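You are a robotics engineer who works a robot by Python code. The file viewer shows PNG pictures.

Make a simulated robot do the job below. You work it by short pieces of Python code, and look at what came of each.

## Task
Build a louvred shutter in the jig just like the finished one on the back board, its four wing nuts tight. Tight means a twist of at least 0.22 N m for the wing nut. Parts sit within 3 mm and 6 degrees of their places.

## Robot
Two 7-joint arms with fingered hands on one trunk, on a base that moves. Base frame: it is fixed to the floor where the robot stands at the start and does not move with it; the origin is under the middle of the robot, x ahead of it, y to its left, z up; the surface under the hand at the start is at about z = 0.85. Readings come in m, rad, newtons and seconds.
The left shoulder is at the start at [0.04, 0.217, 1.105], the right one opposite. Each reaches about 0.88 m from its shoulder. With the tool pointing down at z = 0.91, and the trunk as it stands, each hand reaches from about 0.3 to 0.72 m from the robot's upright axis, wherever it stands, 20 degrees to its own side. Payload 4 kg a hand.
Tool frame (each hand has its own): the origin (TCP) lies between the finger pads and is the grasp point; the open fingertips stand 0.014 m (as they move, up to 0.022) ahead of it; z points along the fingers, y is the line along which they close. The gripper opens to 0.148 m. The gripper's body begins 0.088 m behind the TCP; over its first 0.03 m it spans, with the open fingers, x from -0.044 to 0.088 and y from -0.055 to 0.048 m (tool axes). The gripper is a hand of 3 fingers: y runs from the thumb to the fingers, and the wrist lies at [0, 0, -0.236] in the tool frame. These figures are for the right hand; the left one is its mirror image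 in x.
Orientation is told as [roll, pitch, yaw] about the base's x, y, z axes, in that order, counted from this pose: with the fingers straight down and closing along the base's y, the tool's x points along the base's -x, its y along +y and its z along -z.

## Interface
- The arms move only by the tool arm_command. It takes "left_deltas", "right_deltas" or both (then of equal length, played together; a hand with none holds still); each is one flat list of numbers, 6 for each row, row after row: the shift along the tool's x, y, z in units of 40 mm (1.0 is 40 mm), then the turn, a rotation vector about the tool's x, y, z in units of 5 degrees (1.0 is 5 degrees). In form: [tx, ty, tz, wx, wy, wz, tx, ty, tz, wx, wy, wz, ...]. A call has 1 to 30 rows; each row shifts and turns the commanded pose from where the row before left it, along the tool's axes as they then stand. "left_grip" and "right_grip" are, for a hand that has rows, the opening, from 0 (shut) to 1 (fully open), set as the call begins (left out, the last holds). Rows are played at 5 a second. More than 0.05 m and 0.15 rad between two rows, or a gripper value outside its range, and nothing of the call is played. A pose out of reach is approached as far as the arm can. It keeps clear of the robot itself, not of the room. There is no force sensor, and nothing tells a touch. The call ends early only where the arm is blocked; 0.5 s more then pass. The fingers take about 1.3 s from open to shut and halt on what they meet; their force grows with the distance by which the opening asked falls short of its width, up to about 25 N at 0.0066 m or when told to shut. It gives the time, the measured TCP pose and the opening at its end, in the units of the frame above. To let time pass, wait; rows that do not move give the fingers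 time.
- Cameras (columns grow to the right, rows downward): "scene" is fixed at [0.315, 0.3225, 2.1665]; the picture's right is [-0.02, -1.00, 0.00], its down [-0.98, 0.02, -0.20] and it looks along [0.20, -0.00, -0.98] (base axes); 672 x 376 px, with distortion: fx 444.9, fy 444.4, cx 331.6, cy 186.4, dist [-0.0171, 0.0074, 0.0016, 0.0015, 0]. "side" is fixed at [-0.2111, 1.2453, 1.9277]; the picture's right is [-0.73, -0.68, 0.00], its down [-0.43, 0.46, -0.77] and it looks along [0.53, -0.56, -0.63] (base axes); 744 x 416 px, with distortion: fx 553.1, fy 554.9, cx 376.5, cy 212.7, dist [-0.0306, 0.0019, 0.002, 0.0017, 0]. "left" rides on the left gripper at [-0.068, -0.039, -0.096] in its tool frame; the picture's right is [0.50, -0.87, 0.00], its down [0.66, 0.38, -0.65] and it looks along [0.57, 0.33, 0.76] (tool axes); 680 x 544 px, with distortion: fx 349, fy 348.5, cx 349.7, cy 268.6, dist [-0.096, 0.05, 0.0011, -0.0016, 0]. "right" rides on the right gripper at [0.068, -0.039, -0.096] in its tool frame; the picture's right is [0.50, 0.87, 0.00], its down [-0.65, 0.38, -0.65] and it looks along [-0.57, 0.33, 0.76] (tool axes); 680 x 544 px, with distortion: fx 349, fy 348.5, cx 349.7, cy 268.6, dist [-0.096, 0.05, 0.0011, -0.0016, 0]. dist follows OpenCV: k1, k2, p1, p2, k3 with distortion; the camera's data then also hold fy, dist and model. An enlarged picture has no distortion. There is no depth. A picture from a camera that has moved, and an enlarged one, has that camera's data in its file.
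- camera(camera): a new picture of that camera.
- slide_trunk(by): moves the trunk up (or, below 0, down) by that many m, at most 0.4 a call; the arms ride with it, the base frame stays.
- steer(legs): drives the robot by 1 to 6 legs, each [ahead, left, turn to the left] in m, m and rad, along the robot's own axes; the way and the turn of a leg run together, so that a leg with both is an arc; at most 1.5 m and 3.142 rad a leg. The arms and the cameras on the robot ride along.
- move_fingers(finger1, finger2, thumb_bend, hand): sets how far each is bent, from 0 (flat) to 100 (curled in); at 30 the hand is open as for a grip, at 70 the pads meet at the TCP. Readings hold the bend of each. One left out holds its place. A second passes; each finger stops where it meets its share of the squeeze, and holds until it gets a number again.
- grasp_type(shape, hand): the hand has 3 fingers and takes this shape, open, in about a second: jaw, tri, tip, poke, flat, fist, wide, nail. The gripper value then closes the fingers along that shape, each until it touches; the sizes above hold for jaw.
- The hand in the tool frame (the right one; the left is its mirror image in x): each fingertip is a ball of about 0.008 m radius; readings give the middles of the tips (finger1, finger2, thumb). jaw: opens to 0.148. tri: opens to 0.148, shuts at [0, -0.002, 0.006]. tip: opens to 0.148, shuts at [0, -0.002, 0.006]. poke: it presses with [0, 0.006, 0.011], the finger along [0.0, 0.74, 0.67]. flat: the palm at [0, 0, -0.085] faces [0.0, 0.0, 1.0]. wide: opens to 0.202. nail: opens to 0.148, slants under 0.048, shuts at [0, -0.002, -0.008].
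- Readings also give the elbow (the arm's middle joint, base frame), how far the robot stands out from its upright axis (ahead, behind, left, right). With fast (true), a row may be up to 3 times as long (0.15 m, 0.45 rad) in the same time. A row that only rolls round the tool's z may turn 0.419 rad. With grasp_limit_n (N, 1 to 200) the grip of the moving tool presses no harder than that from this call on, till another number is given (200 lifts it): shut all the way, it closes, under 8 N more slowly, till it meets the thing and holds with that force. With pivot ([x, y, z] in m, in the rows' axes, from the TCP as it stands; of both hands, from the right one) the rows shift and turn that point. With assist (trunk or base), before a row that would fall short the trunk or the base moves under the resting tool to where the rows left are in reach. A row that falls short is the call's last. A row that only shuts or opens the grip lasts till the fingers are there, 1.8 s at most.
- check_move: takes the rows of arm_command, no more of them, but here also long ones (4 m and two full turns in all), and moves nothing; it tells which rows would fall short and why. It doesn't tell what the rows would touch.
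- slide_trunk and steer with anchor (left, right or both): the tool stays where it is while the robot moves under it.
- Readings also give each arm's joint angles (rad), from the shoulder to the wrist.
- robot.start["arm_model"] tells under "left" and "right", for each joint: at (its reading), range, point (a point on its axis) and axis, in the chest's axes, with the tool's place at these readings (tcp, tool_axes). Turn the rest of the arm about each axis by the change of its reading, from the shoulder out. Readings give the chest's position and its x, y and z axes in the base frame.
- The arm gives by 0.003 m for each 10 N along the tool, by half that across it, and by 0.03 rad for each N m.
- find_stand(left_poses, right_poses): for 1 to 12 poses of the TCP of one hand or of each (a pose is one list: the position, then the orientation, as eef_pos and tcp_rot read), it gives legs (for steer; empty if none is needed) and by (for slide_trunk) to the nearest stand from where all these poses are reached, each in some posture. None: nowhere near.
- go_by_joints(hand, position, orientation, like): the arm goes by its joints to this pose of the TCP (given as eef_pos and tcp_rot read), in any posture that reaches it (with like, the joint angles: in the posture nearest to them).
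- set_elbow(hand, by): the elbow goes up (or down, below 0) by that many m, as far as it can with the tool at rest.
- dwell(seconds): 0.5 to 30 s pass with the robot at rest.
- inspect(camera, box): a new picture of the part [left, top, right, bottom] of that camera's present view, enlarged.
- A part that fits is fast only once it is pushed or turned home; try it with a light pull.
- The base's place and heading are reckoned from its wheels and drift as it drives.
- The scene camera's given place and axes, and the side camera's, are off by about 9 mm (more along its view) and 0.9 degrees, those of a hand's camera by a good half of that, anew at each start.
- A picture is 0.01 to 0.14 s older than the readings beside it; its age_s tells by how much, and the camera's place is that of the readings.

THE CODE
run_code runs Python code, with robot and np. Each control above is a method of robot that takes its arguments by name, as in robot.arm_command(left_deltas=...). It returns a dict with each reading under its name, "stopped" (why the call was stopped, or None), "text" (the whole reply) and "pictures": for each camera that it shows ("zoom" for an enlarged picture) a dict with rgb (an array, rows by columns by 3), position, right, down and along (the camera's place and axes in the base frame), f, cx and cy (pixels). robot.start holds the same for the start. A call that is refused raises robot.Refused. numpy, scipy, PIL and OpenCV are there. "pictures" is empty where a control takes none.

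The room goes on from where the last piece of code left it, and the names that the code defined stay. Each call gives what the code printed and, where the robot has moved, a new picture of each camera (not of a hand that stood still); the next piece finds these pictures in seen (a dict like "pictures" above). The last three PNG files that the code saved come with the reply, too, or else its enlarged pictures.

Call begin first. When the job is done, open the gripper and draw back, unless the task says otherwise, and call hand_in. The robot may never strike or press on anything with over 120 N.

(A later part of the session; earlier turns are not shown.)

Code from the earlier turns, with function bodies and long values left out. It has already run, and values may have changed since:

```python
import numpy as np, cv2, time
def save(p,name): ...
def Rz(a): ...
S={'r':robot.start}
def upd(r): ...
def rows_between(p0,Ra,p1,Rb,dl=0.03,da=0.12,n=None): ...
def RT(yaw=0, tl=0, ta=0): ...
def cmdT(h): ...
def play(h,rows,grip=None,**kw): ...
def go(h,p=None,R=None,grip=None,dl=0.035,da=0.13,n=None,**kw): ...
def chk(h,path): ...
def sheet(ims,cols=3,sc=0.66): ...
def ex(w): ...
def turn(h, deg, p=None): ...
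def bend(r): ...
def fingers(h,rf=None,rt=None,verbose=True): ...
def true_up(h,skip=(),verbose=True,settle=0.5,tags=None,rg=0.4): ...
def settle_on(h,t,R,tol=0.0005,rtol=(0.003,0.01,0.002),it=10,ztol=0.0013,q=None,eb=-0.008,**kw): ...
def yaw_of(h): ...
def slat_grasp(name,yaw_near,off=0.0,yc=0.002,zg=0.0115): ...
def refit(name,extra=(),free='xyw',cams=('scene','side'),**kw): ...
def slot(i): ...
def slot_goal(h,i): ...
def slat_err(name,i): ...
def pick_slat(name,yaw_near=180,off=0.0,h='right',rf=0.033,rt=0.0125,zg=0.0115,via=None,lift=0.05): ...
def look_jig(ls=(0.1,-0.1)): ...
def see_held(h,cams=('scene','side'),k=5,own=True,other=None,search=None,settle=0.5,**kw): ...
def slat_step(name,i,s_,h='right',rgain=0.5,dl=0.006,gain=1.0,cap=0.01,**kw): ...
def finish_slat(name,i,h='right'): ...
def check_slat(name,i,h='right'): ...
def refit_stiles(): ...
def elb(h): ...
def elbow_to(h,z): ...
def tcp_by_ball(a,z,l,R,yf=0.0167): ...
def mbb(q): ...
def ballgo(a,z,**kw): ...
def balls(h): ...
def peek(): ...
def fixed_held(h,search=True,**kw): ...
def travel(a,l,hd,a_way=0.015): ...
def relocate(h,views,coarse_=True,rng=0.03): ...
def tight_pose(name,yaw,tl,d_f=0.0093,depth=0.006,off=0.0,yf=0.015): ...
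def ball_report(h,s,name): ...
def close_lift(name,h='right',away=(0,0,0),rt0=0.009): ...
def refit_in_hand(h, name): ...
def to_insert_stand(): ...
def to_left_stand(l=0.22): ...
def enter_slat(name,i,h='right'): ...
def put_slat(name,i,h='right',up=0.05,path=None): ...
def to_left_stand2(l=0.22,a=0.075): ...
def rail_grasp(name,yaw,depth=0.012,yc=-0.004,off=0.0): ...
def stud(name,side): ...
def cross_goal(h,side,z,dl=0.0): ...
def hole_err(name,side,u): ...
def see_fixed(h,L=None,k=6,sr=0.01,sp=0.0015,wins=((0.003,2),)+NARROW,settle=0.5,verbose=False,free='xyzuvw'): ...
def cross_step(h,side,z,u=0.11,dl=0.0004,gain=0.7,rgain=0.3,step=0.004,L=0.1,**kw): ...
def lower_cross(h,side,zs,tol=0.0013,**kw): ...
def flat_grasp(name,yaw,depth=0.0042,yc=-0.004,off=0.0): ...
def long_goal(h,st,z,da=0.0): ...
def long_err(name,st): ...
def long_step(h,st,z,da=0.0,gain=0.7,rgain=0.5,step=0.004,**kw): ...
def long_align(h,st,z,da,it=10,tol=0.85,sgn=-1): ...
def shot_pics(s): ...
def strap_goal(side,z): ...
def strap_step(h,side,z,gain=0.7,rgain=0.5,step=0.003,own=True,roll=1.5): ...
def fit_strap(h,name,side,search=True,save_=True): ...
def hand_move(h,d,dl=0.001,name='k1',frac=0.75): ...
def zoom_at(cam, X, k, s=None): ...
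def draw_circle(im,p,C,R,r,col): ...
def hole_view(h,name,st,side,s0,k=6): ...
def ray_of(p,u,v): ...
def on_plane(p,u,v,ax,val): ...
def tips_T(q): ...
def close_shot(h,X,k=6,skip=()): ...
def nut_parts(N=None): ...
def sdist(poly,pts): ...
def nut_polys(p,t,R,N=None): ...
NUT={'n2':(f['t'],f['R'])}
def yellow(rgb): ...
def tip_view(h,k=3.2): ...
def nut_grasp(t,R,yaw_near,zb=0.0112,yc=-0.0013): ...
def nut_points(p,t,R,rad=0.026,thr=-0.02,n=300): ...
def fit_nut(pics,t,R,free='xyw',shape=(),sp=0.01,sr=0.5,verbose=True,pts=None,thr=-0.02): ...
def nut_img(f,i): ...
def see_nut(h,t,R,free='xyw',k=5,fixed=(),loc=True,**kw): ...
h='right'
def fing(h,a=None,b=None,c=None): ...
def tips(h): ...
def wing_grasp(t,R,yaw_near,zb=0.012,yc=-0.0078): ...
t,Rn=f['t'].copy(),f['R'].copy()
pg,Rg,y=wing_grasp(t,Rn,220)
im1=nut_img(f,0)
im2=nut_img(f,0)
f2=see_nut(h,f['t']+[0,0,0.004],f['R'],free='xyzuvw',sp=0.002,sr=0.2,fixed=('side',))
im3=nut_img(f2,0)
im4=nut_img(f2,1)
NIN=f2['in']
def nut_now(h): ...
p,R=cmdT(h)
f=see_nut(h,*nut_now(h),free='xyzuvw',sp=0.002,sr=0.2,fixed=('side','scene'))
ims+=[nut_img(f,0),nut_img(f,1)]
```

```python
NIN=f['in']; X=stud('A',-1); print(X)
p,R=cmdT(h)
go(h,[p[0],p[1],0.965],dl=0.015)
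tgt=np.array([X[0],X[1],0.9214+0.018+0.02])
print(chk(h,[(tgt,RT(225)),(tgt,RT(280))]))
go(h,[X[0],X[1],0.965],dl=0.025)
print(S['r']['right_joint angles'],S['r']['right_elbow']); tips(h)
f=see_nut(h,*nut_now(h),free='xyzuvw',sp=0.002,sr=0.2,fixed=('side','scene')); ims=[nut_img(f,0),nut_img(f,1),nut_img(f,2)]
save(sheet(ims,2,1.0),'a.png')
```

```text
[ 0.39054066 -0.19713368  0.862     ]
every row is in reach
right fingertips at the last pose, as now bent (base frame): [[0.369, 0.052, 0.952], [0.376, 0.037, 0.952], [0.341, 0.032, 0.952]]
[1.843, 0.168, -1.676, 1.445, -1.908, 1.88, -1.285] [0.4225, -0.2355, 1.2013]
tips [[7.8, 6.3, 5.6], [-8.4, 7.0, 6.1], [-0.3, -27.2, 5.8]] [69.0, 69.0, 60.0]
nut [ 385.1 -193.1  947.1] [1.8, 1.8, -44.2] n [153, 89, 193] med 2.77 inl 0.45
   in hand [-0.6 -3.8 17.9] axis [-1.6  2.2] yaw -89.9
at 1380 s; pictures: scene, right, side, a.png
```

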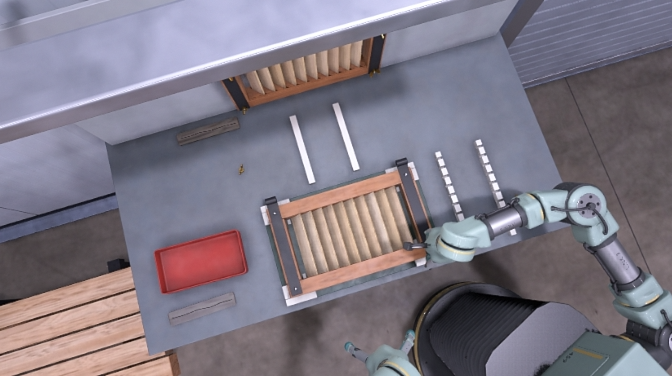

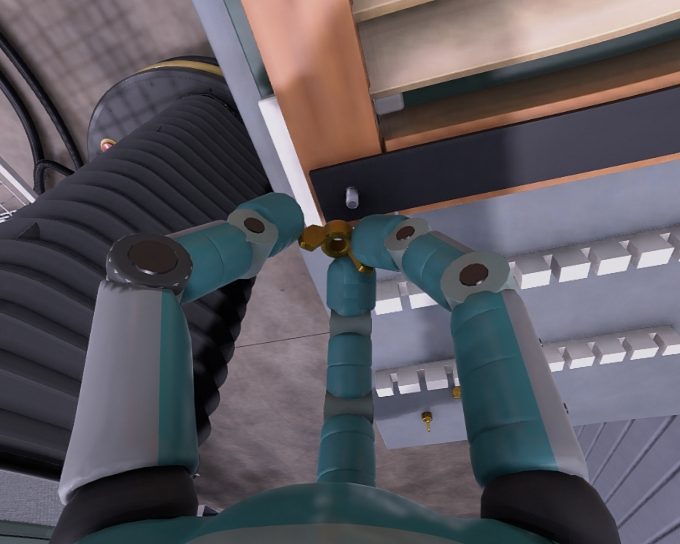

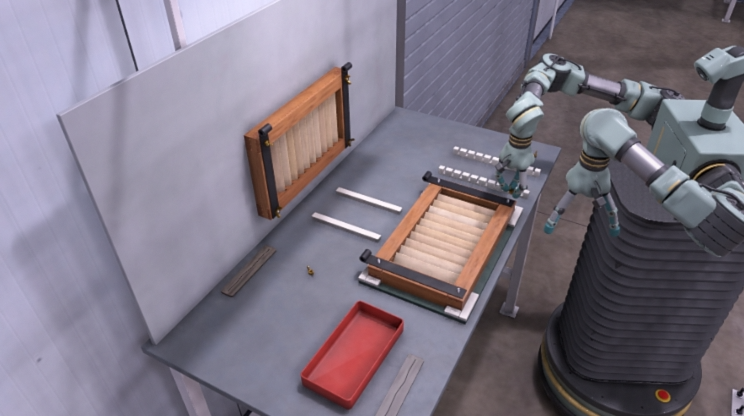

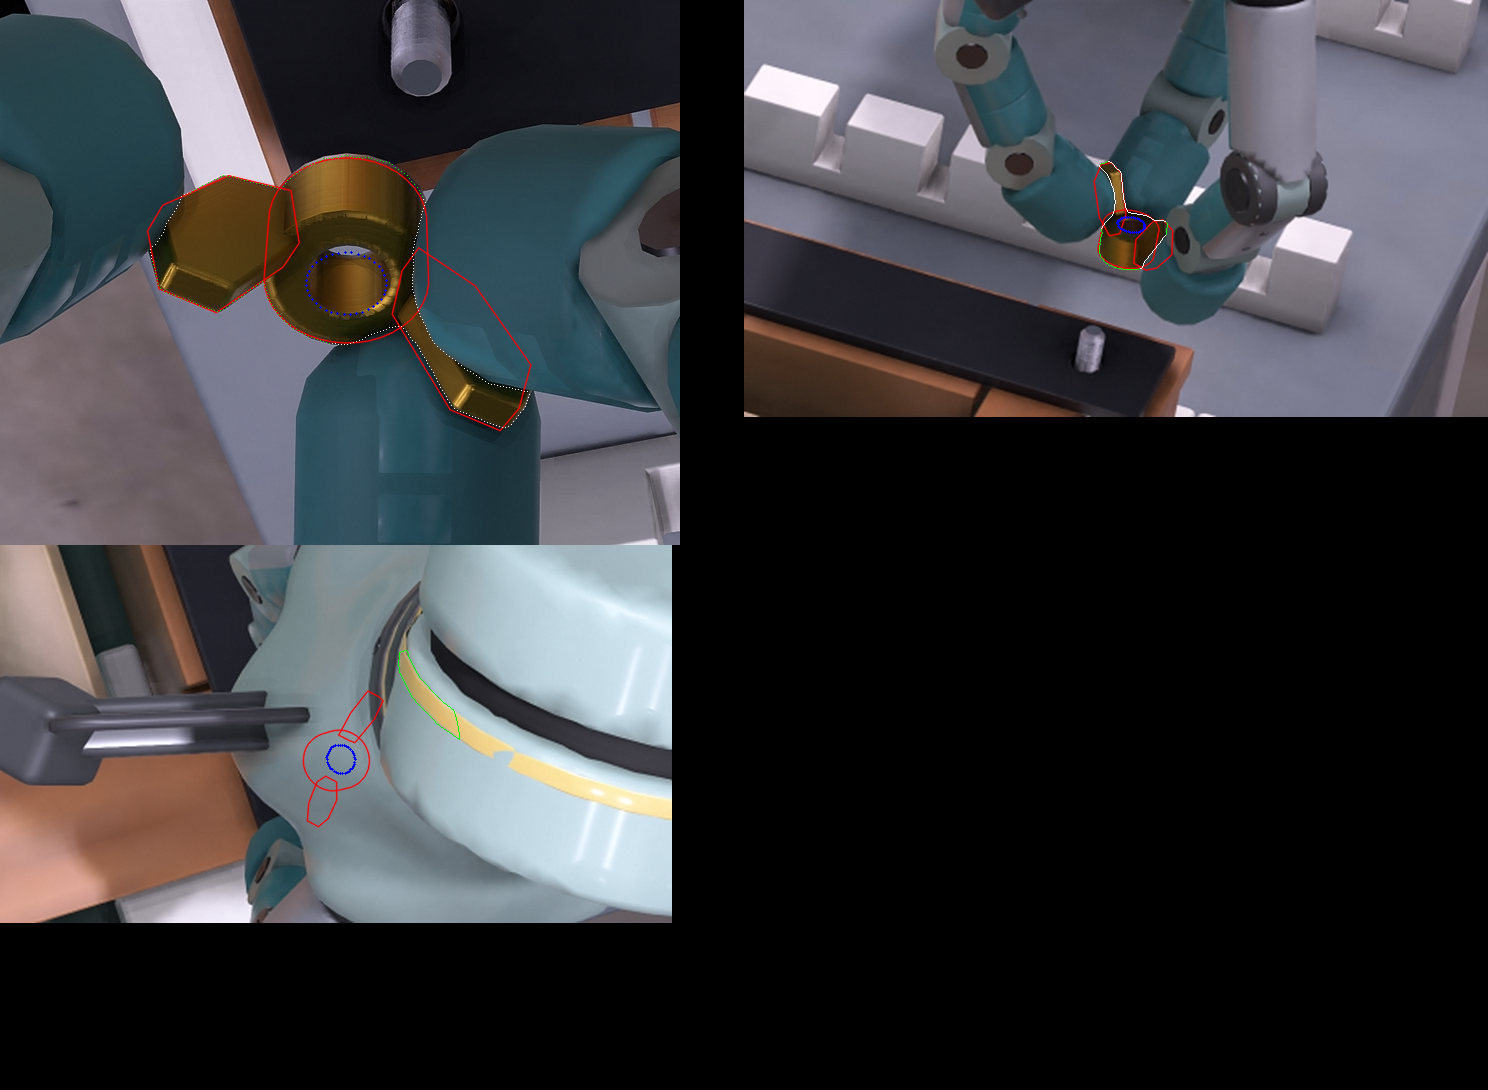

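```python
f=see_nut(h,*nut_now(h),free='xyzuvw',sp=0.002,sr=0.2,fixed=('side',)); NIN=f['in']
ZT=0.9214
def nut_pose(X,yaw):
    # hand pose that puts the nut's bottom centre at X with its axis upright, hand yaw about `yaw`
    Rg=RT(yaw); ax=Rg@NIN[1][:,2]; v=np.cross(ax,[0,0,1.]); Rg=ex(v/max(np.linalg.norm(v),1e-9)*np.arcsin(np.linalg.norm(v)))@Rg
    return np.array(X,float)-Rg@NIN[0],Rg
def stud_img(f,i,X):
    im=nut_img(f,i); p=f['pics'][i]
    for z,r in ((ZT,0.002),(ZT-0.001,0.003),(0.9095,0.003)): draw_circle(im,p,np.array([X[0],X[1],z]),np.eye(3),r,(255,255,0))
    return im
YAW=280
turn(h,55)
go(h,*nut_pose([X[0],X[1],ZT+0.012],YAW),dl=0.01); s=true_up(h)
go(h,*nut_pose([X[0],X[1],ZT+0.008],YAW),dl=0.01)
print(S['r']['right_joint angles'],S['r']['right_elbow']); tips(h)
f=see_nut(h,*nut_now(h),free='xyzuvw',sp=0.002,sr=0.2,fixed=('side',))
save(sheet([stud_img(f,0,X),stud_img(f,1,X)],2,1.0),'a.png')
```

```text
nut [ 385.2 -193.   947.3] [1.7, 1.8, -44.2] n [153, 89] med 1.02 inl 0.79
   in hand [-0.5 -3.9 17.7] axis [-1.5  2.2] yaw -89.9
true-cmd [-2.8  0.5 -0.7 -0.3 -1.3  4.9] n 1075 med 0.18 inl 0.82
[1.873, 0.15, -1.78, 1.456, -1.85, 1.775, -2.185] [0.4165, -0.2304, 1.2077]
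tips [[7.8, 6.3, 5.6], [-8.4, 7.0, 6.1], [-0.3, -27.2, 5.8]] [69.0, 69.0, 60.0]
nut [ 390.9 -197.8  929.7] [-0.3, -0.2, 10.8] n [148, 174] med 0.88 inl 0.90
   in hand [-0.2 -3.9 17.4] axis [-1.2  2.1] yaw 89.4
at 1383 s; pictures: scene, right, side, a.png
```

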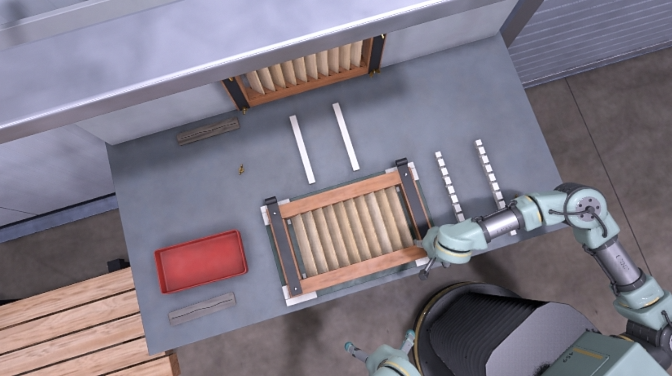

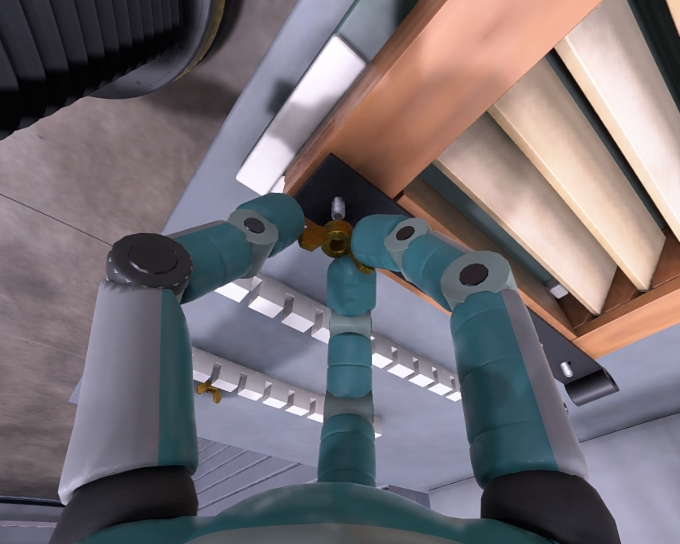

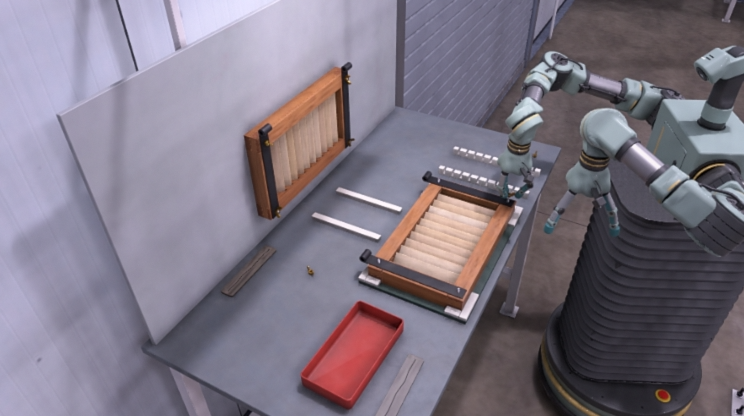

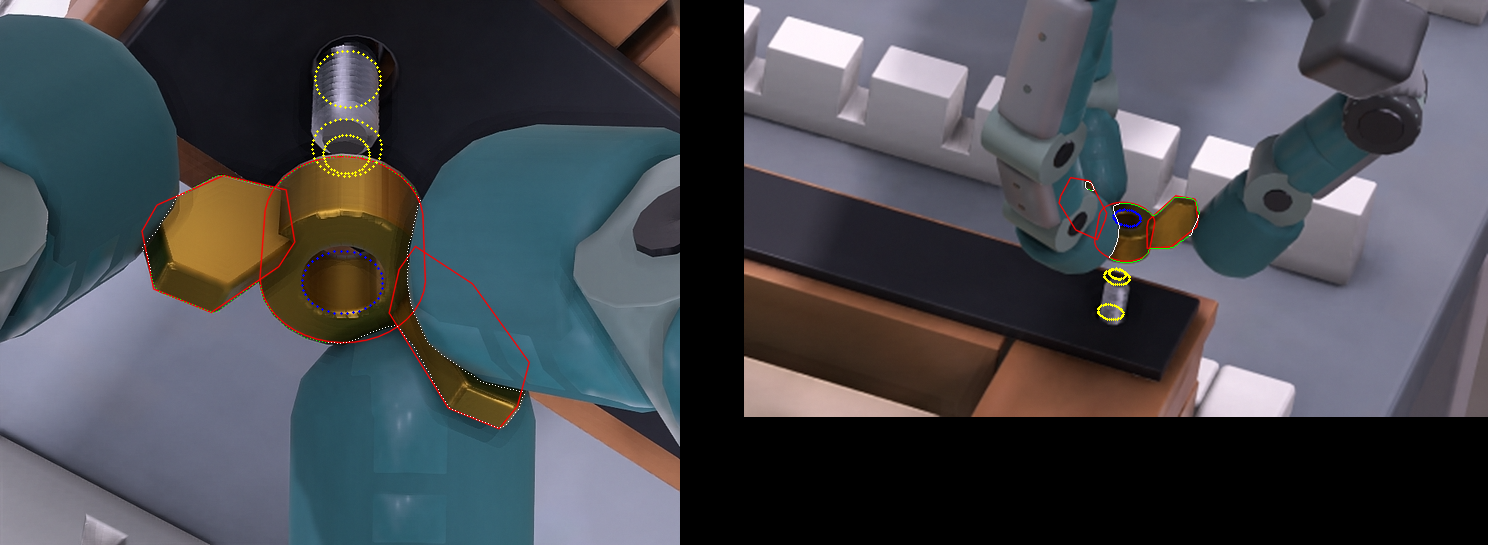

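```python
def nsee(show=None,fixed=('side',),sp=0.002):
    global f
    f=see_nut(h,*nut_now(h),free='xyzuvw',sp=sp,sr=0.2,fixed=fixed)
    print('   vs stud',np.round((f['t']-[X[0],X[1],ZT])*1000,1),'tcp',np.round((f['tcp'][0]-cmdT(h)[0])*1000,1))
    if show is not None: show+= [stud_img(f,i,X) for i in range(len(f['pics']))]
    return f
def nmove(d,dl=0.002):
    p,R=cmdT(h); go(h,p+np.array(d),R,dl=dl)
ims=[]
d=np.array([X[0],X[1],ZT+0.002])-f['t']; nmove(d); nsee()
d=np.array([X[0],X[1],ZT+0.0005])-f['t']; nmove(d); nsee(ims)
d=np.array([X[0],X[1],ZT-0.001])-f['t']; d[:2]*=0.6; nmove(d); nsee(ims); tips(h)
save(sheet(ims,2,1.0),'a.png')
```

```text
nut [ 390.  -196.8  924.3] [-0.5, 0.0, 10.6] n [150, 174] med 0.67 inl 0.88
   in hand [-0.  -4.  17.1] axis [-1.   2.3] yaw 89.7
   vs stud [-0.5  0.3  2.9] tcp [ 0.1 -0.8  0.6]
nut [ 391.  -197.6  921.4] [-0.2, -0.0, 10.7] n [150, 173] med 0.78 inl 0.89
   in hand [-0.2 -4.  17.3] axis [-1.3  2.2] yaw 89.6
   vs stud [ 0.5 -0.5 -0. ] tcp [ 0.5 -1.2  0.4]
nut [ 390.4 -197.9  921.1] [-0.3, 0.1, 10.6] n [149, 178] med 0.85 inl 0.89
   in hand [-0.2 -4.  17.3] axis [-1.3  2.4] yaw 89.6
   vs stud [-0.1 -0.7 -0.3] tcp [ 0.2 -1.7  1. ]
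tips [[7.8, 6.3, 5.6], [-8.4, 7.0, 6.1], [-0.3, -27.2, 5.8]] [69.0, 69.0, 60.0]
at 1386 s; pictures: scene, right, side, a.png
```

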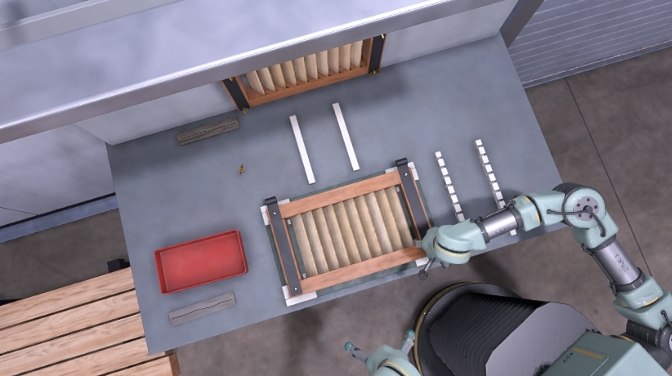

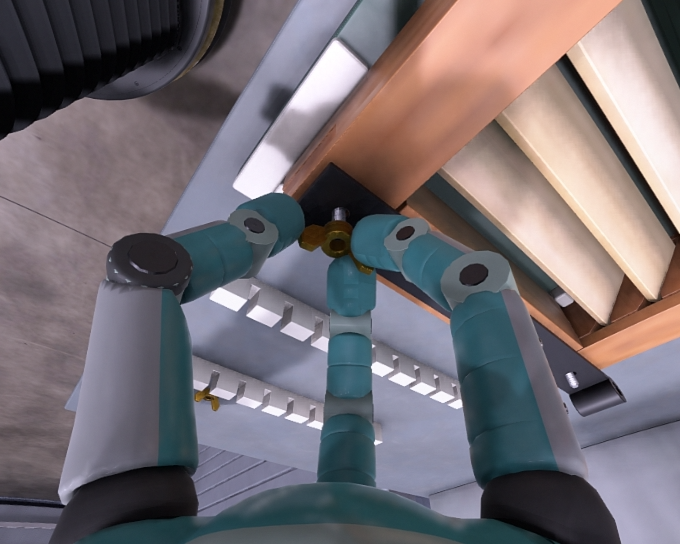

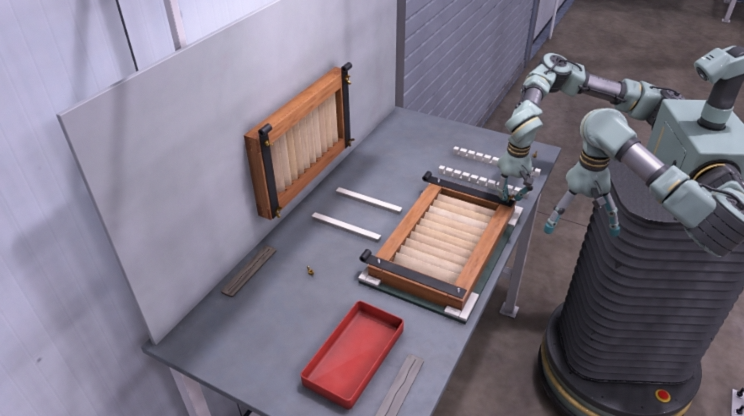

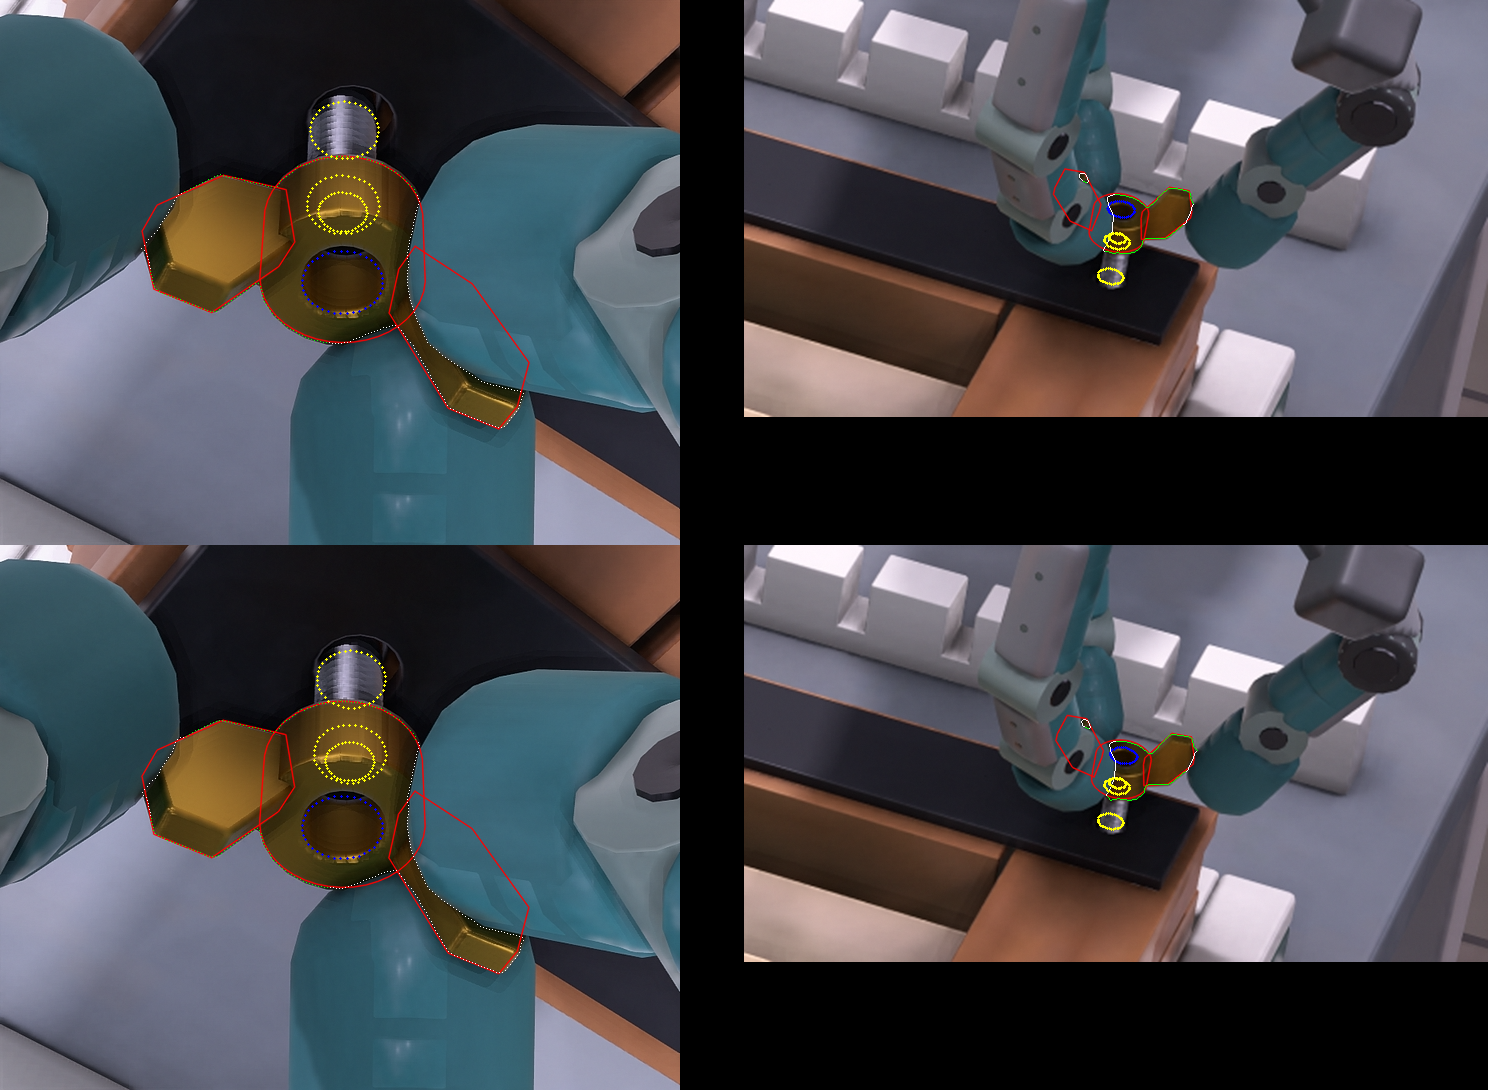

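```python
ims=[]; NIN=f['in']
for k in range(3):
    d=np.array([X[0],X[1],0])-f['t']; d[:2]*=0.7; d[2]=-0.0007; nmove(d); nsee(ims if k>0 else None); 
    if abs(f['in'][0][2]-NIN[0][2])>0.0006 or np.degrees(np.abs(f['in'][1][:2,2]-NIN[1][:2,2]).max())>2: break
tips(h)
if not ims: nsee(ims)
save(sheet(ims,2,1.0),'a.png')
```

```text
nut [ 390.7 -197.3  920. ] [-0.3, 0.1, 10.6] n [149, 173] med 0.97 inl 0.88
   in hand [-0.1 -4.  17.2] axis [-1.3  2.4] yaw 89.7
   vs stud [ 0.2 -0.1 -1.4] tcp [ 0.4 -1.7  0.5]
nut [ 390.8 -197.2  919.7] [-0.3, 0.0, 10.6] n [148, 174] med 0.86 inl 0.89
   in hand [-0.1 -4.  17.2] axis [-1.2  2.3] yaw 89.6
   vs stud [ 0.2 -0.1 -1.7] tcp [ 0.6 -1.7  0.9]
nut [ 390.4 -196.9  917.9] [-0.1, -0.1, 10.8] n [150, 178] med 1.04 inl 0.78
   in hand [-0.2 -3.9 17.4] axis [-1.5  2.1] yaw 89.5
   vs stud [-0.1  0.2 -3.5] tcp [ 0.3 -1.4  0.1]
tips [[7.8, 6.3, 5.6], [-8.4, 7.0, 6.1], [-0.3, -27.2, 5.8]] [69.0, 69.0, 60.0]
at 1387 s; pictures: scene, right, side, a.png
```

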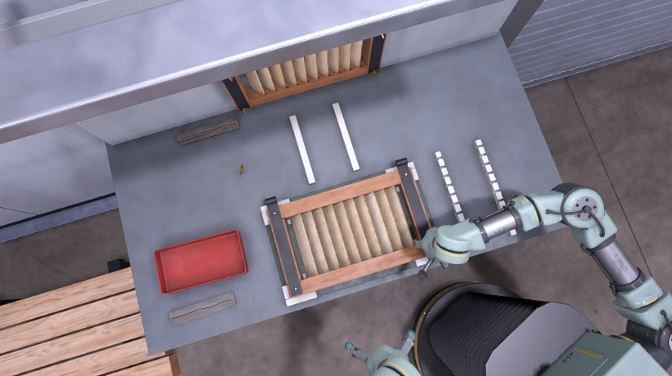

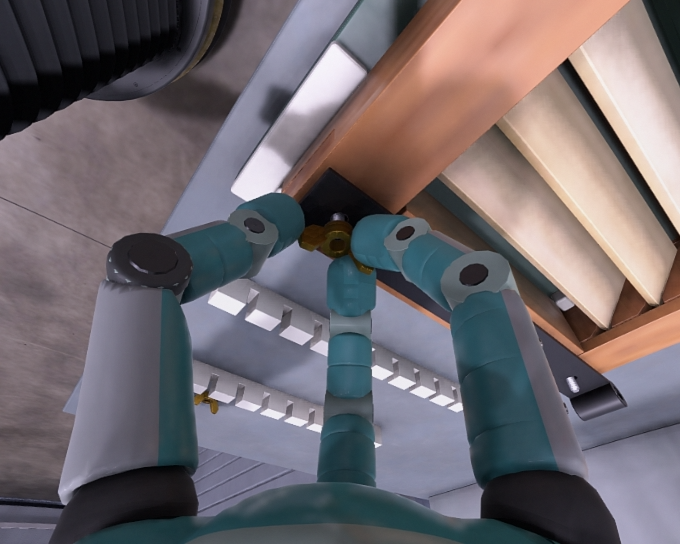

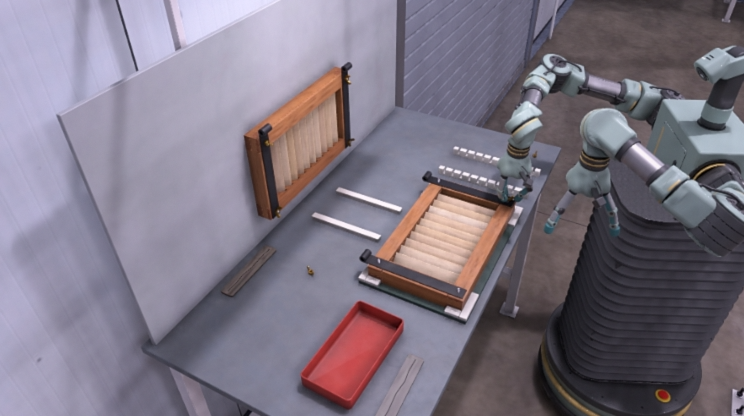

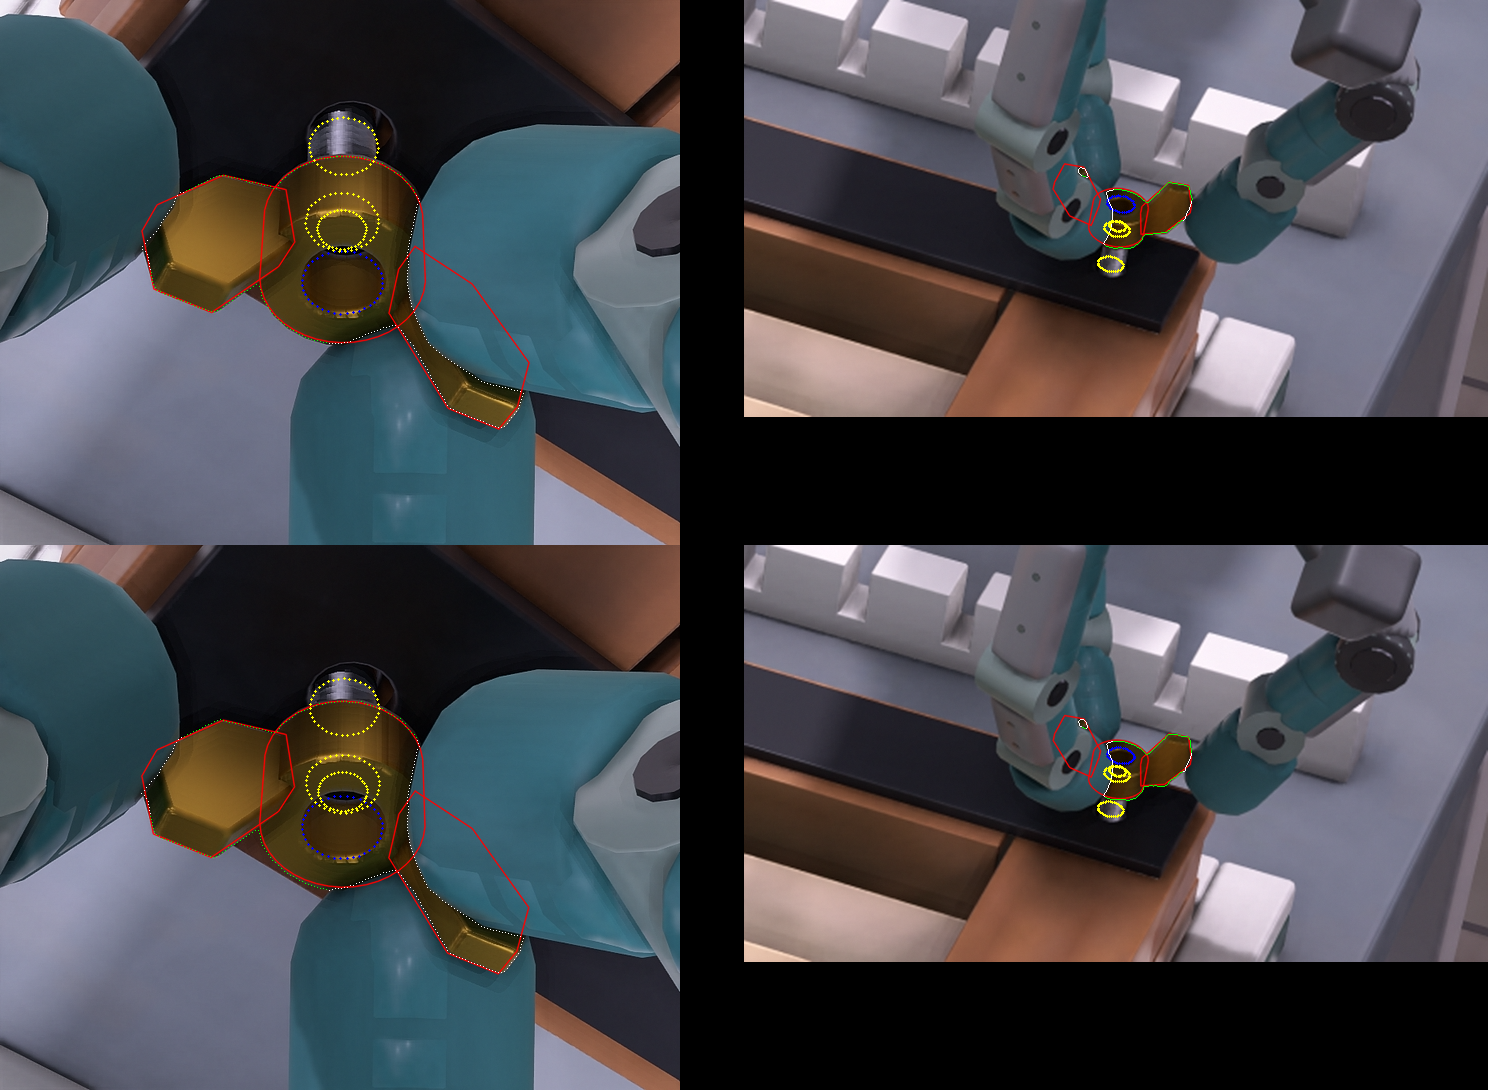

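```python
ims=[]
for k in range(5):
    d=np.array([X[0],X[1],0])-f['t']; d[:2]*=0.5; d[2]=-0.0007; nmove(d); ims=ims[-2:]; nsee(ims); 
    if abs(f['in'][0][2]-NIN[0][2])>0.0006 or np.degrees(np.abs(f['in'][1][:2,2]-NIN[1][:2,2]).max())>1.5 or f['tcp'][0][2]-cmdT(h)[0][2]>0.0016: break
tips(h)
save(sheet(ims,2,1.0),'a.png')
```

```text
nut [ 390.4 -197.   917.8] [-0.0, -0.0, 10.6] n [149, 176] med 0.96 inl 0.84
   in hand [-0.2 -4.  17.4] axis [-1.5  2.3] yaw 89.7
   vs stud [-0.1  0.1 -3.6] tcp [ 0.3 -1.4  0.6]
nut [ 390.4 -197.2  916.6] [1.0, -0.2, 11.0] n [148, 176] med 1.03 inl 0.79
   in hand [-0.1 -4.  17.6] axis [-2.5  2.1] yaw 89.2
   vs stud [-0.1 -0.1 -4.8] tcp [ 0.2 -1.6  0.3]
nut [ 390.4 -197.1  916.3] [0.8, 0.5, 10.9] n [147, 174] med 0.84 inl 0.81
   in hand [-0.1 -4.2 17.4] axis [-2.3  2.8] yaw 89.3
   vs stud [-0.1  0.  -5.1] tcp [ 0.4 -1.5  0.6]
nut [ 390.3 -197.   915.2] [1.0, -0.3, 11.4] n [149, 173] med 0.81 inl 0.76
   in hand [-0.3 -4.1 17.9] axis [-2.5  2. ] yaw 88.8
   vs stud [-0.2  0.2 -6.2] tcp [ 0.1 -1.2  0.6]
tips [[7.8, 6.3, 5.6], [-8.4, 7.0, 6.1], [-0.3, -27.2, 5.8]] [69.0, 69.0, 60.0]
at 1389 s; pictures: scene, side, a.png
```

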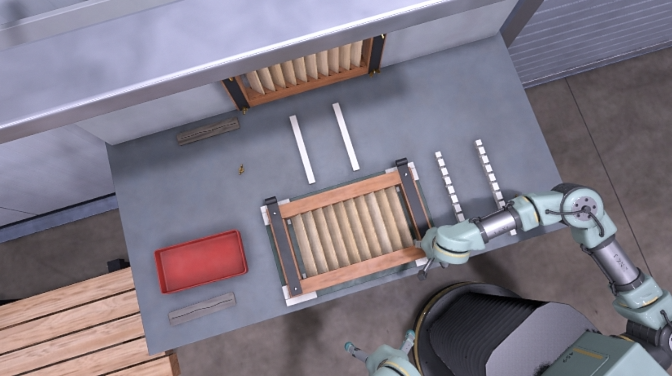

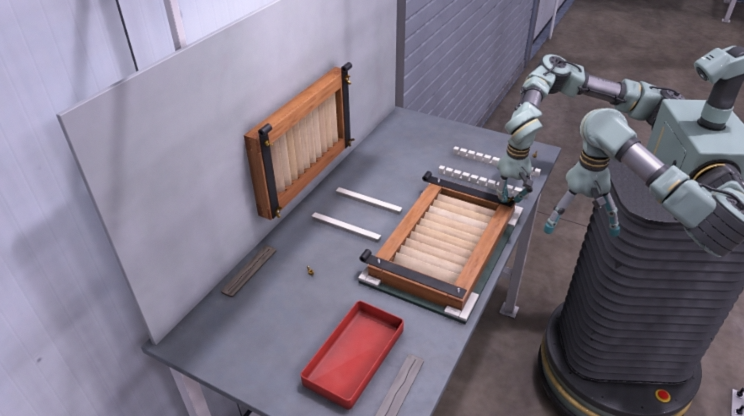

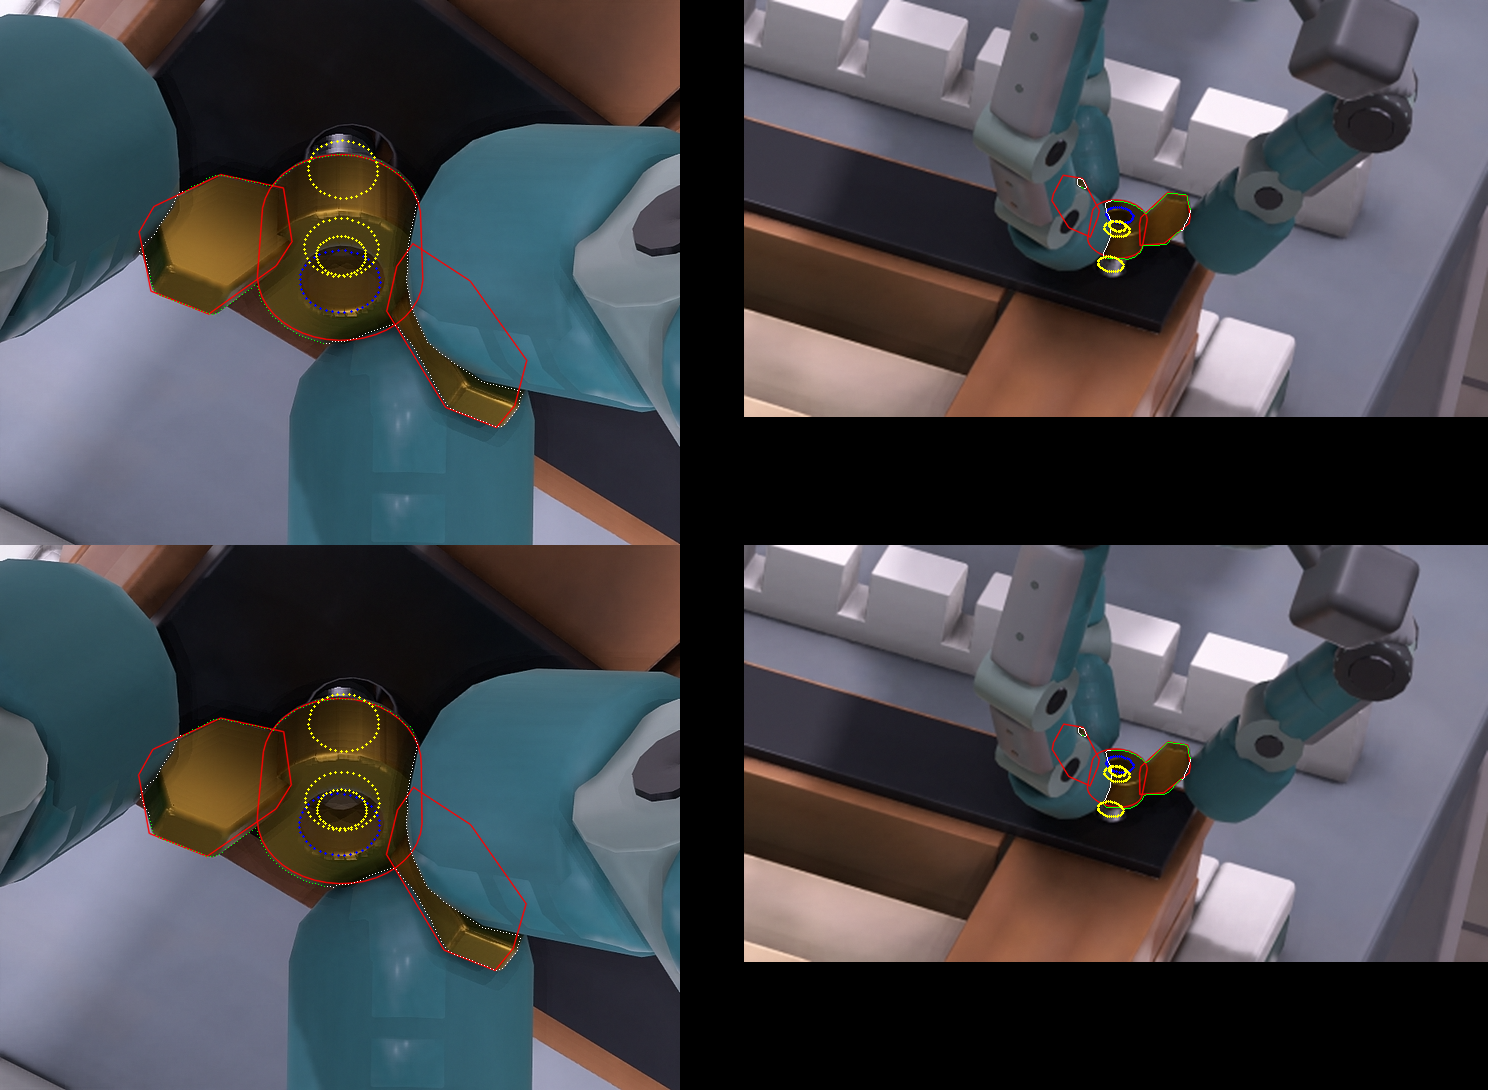

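```python
ims=[]
for k in range(6):
    d=np.array([X[0],X[1],0])-f['t']; d[:2]*=0.5; d[2]=-0.0007; nmove(d); ims=ims[-2:]; nsee(ims); 
    if (f['in'][0][2]-NIN[0][2])<-0.0006 or np.degrees(np.abs(f['in'][1][:2,2]-NIN[1][:2,2]).max())>2.5 or f['tcp'][0][2]-cmdT(h)[0][2]>0.0015: break
tips(h)
save(sheet(ims,2,1.0),'a.png')
```

```text
nut [ 390.1 -197.   914.8] [1.7, 0.3, 11.2] n [150, 175] med 0.89 inl 0.77
   in hand [-0.2 -4.2 17.7] axis [-3.2  2.6] yaw 89.1
   vs stud [-0.4  0.1 -6.6] tcp [-0.1 -1.2  0.7]
nut [ 390.2 -197.   914.7] [1.8, -0.0, 11.5] n [147, 170] med 0.79 inl 0.79
   in hand [-0.2 -4.3 17.3] axis [-3.4  2.3] yaw 88.7
   vs stud [-0.4  0.1 -6.7] tcp [-0.2 -1.2  1. ]
nut [ 390.2 -197.   914.8] [1.9, -0.1, 11.5] n [152, 171] med 0.79 inl 0.76
   in hand [-0.2 -4.3 17.1] axis [-3.4  2.2] yaw 88.7
   vs stud [-0.4  0.2 -6.6] tcp [-0.3 -1.   1.5]
tips [[7.8, 6.3, 5.6], [-7.9, 6.4, 6.5], [-0.3, -27.2, 5.8]] [69.0, 69.0, 60.0]
at 1390 s; pictures: scene, side, a.png
```

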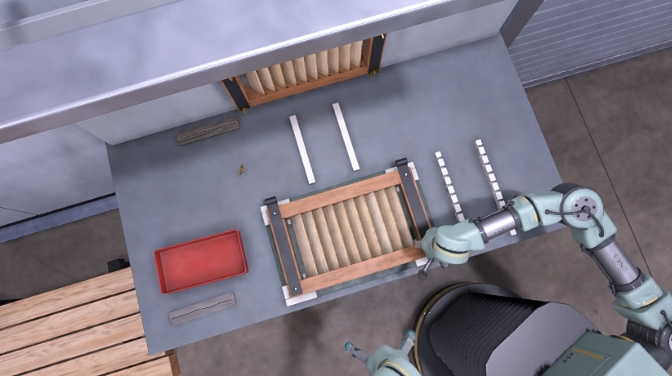

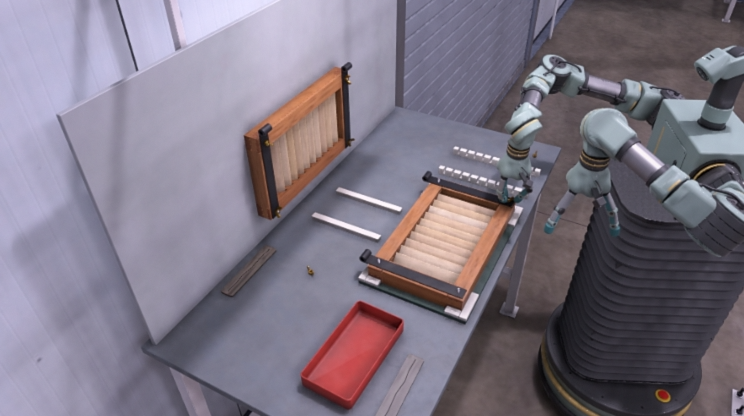

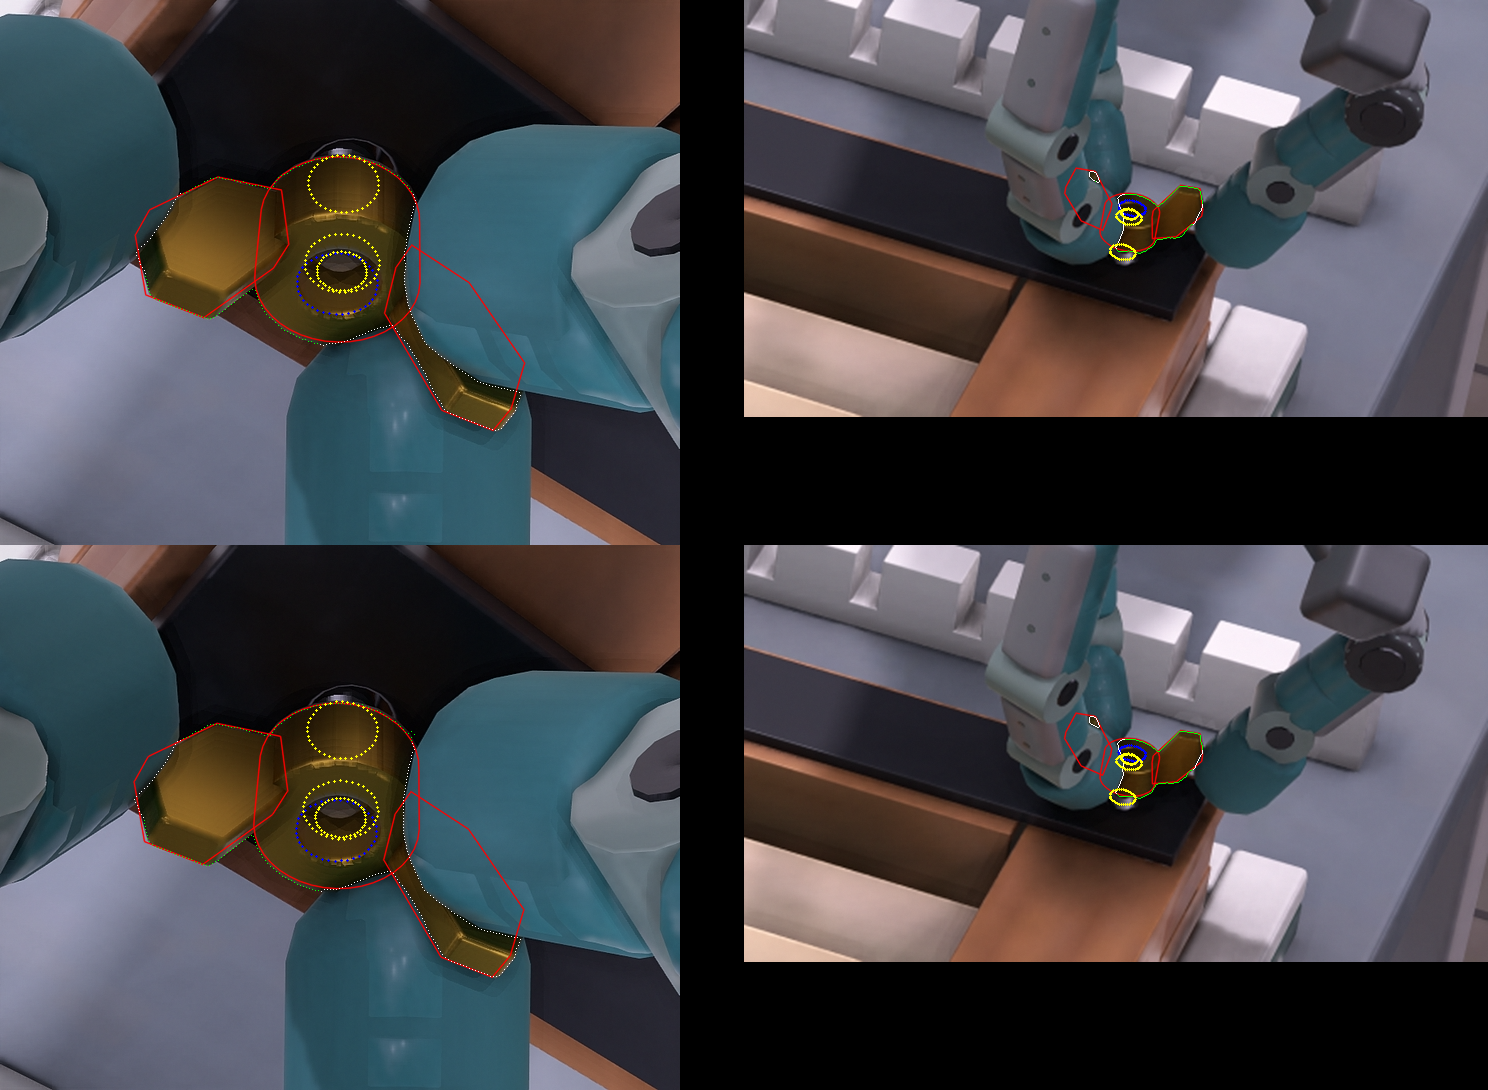

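```python
def spin_rows(h,deg,C,dp=(0,0,0),step=8.0):
    p0,Ra=cmdT(h); n=int(np.ceil(abs(deg)/step)); rows=[]; C=np.array([C[0],C[1],0.]); dp=np.array(dp,float)
    P=lambda s:(C+Rz(np.radians(deg*s))@(p0-C)+dp*s,Rz(np.radians(deg*s))@Ra)
    for i in range(n): rows+=rows_between(*P(i/n),*P((i+1)/n),0.04,0.149,1)
    return rows
def spin(h,deg,C,dp=(0,0,0),step=8.0):
    rows=spin_rows(h,deg,C,dp,step)
    for i in range(0,len(rows),30): r=play(h,rows[i:i+30])
    return r
def pivot_cmd():
    # the point of the commanded tool that coincides with the nut's axis
    pt,Rt=cmdT(h); return pt+Rt@NIN[0]
ims=[]
for k in range(3):
    pt,Rt=f['tcp']; e=np.array([X[0],X[1],0])-(pt+Rt@NIN[0]); e[2]=0
    spin(h,-45,pivot_cmd(),dp=0.7*e+[0,0,-0.0001]); nsee(ims); print('   e',np.round(e*1000,1),'q7',S['r']['right_joint angles'][6])
tips(h)
save(sheet(ims,2,0.9),'a.png')
```

```text
nut [ 390.4 -197.   914.6] [1.8, 0.9, -18.8] n [190, 125] med 1.12 inl 0.74
   in hand [-1.6 -5.9 16.2] axis [-3.   3.9] yaw 73.8
   vs stud [-0.1  0.1 -6.8] tcp [ 2.  -0.9  0.6]
   e [ 0.1 -0.3  0. ] q7 -1.443
nut [ 392.1 -196.1  917.2] [1.1, 0.9, -64.3] n [222, 0] med 0.84 inl 0.80
   in hand [ 0.4 -5.6 14.1] axis [-2.1  3.5] yaw 74.2
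   vs stud [ 1.6  1.1 -4.2] tcp [ 2.5 -1.8  1.2]
   e [-2.3 -0.1  0. ] q7 -0.696
nut [ 390.6 -197.2  914.5] [1.6, 0.6, -110.0] n [190, 120] med 1.21 inl 0.70
   in hand [-0.8 -5.  16.7] axis [-2.7  3. ] yaw 74.9
   vs stud [ 0.  -0.1 -6.9] tcp [ 2.1 -2.8  1.1]
   e [-1.3  0.8  0. ] q7 0.072
tips [[9.6, 4.2, 6.2], [-6.7, 7.0, 6.1], [-0.1, -29.2, 5.7]] [68.0, 70.0, 58.0]
at 1396 s; pictures: scene, right, side, a.png
```

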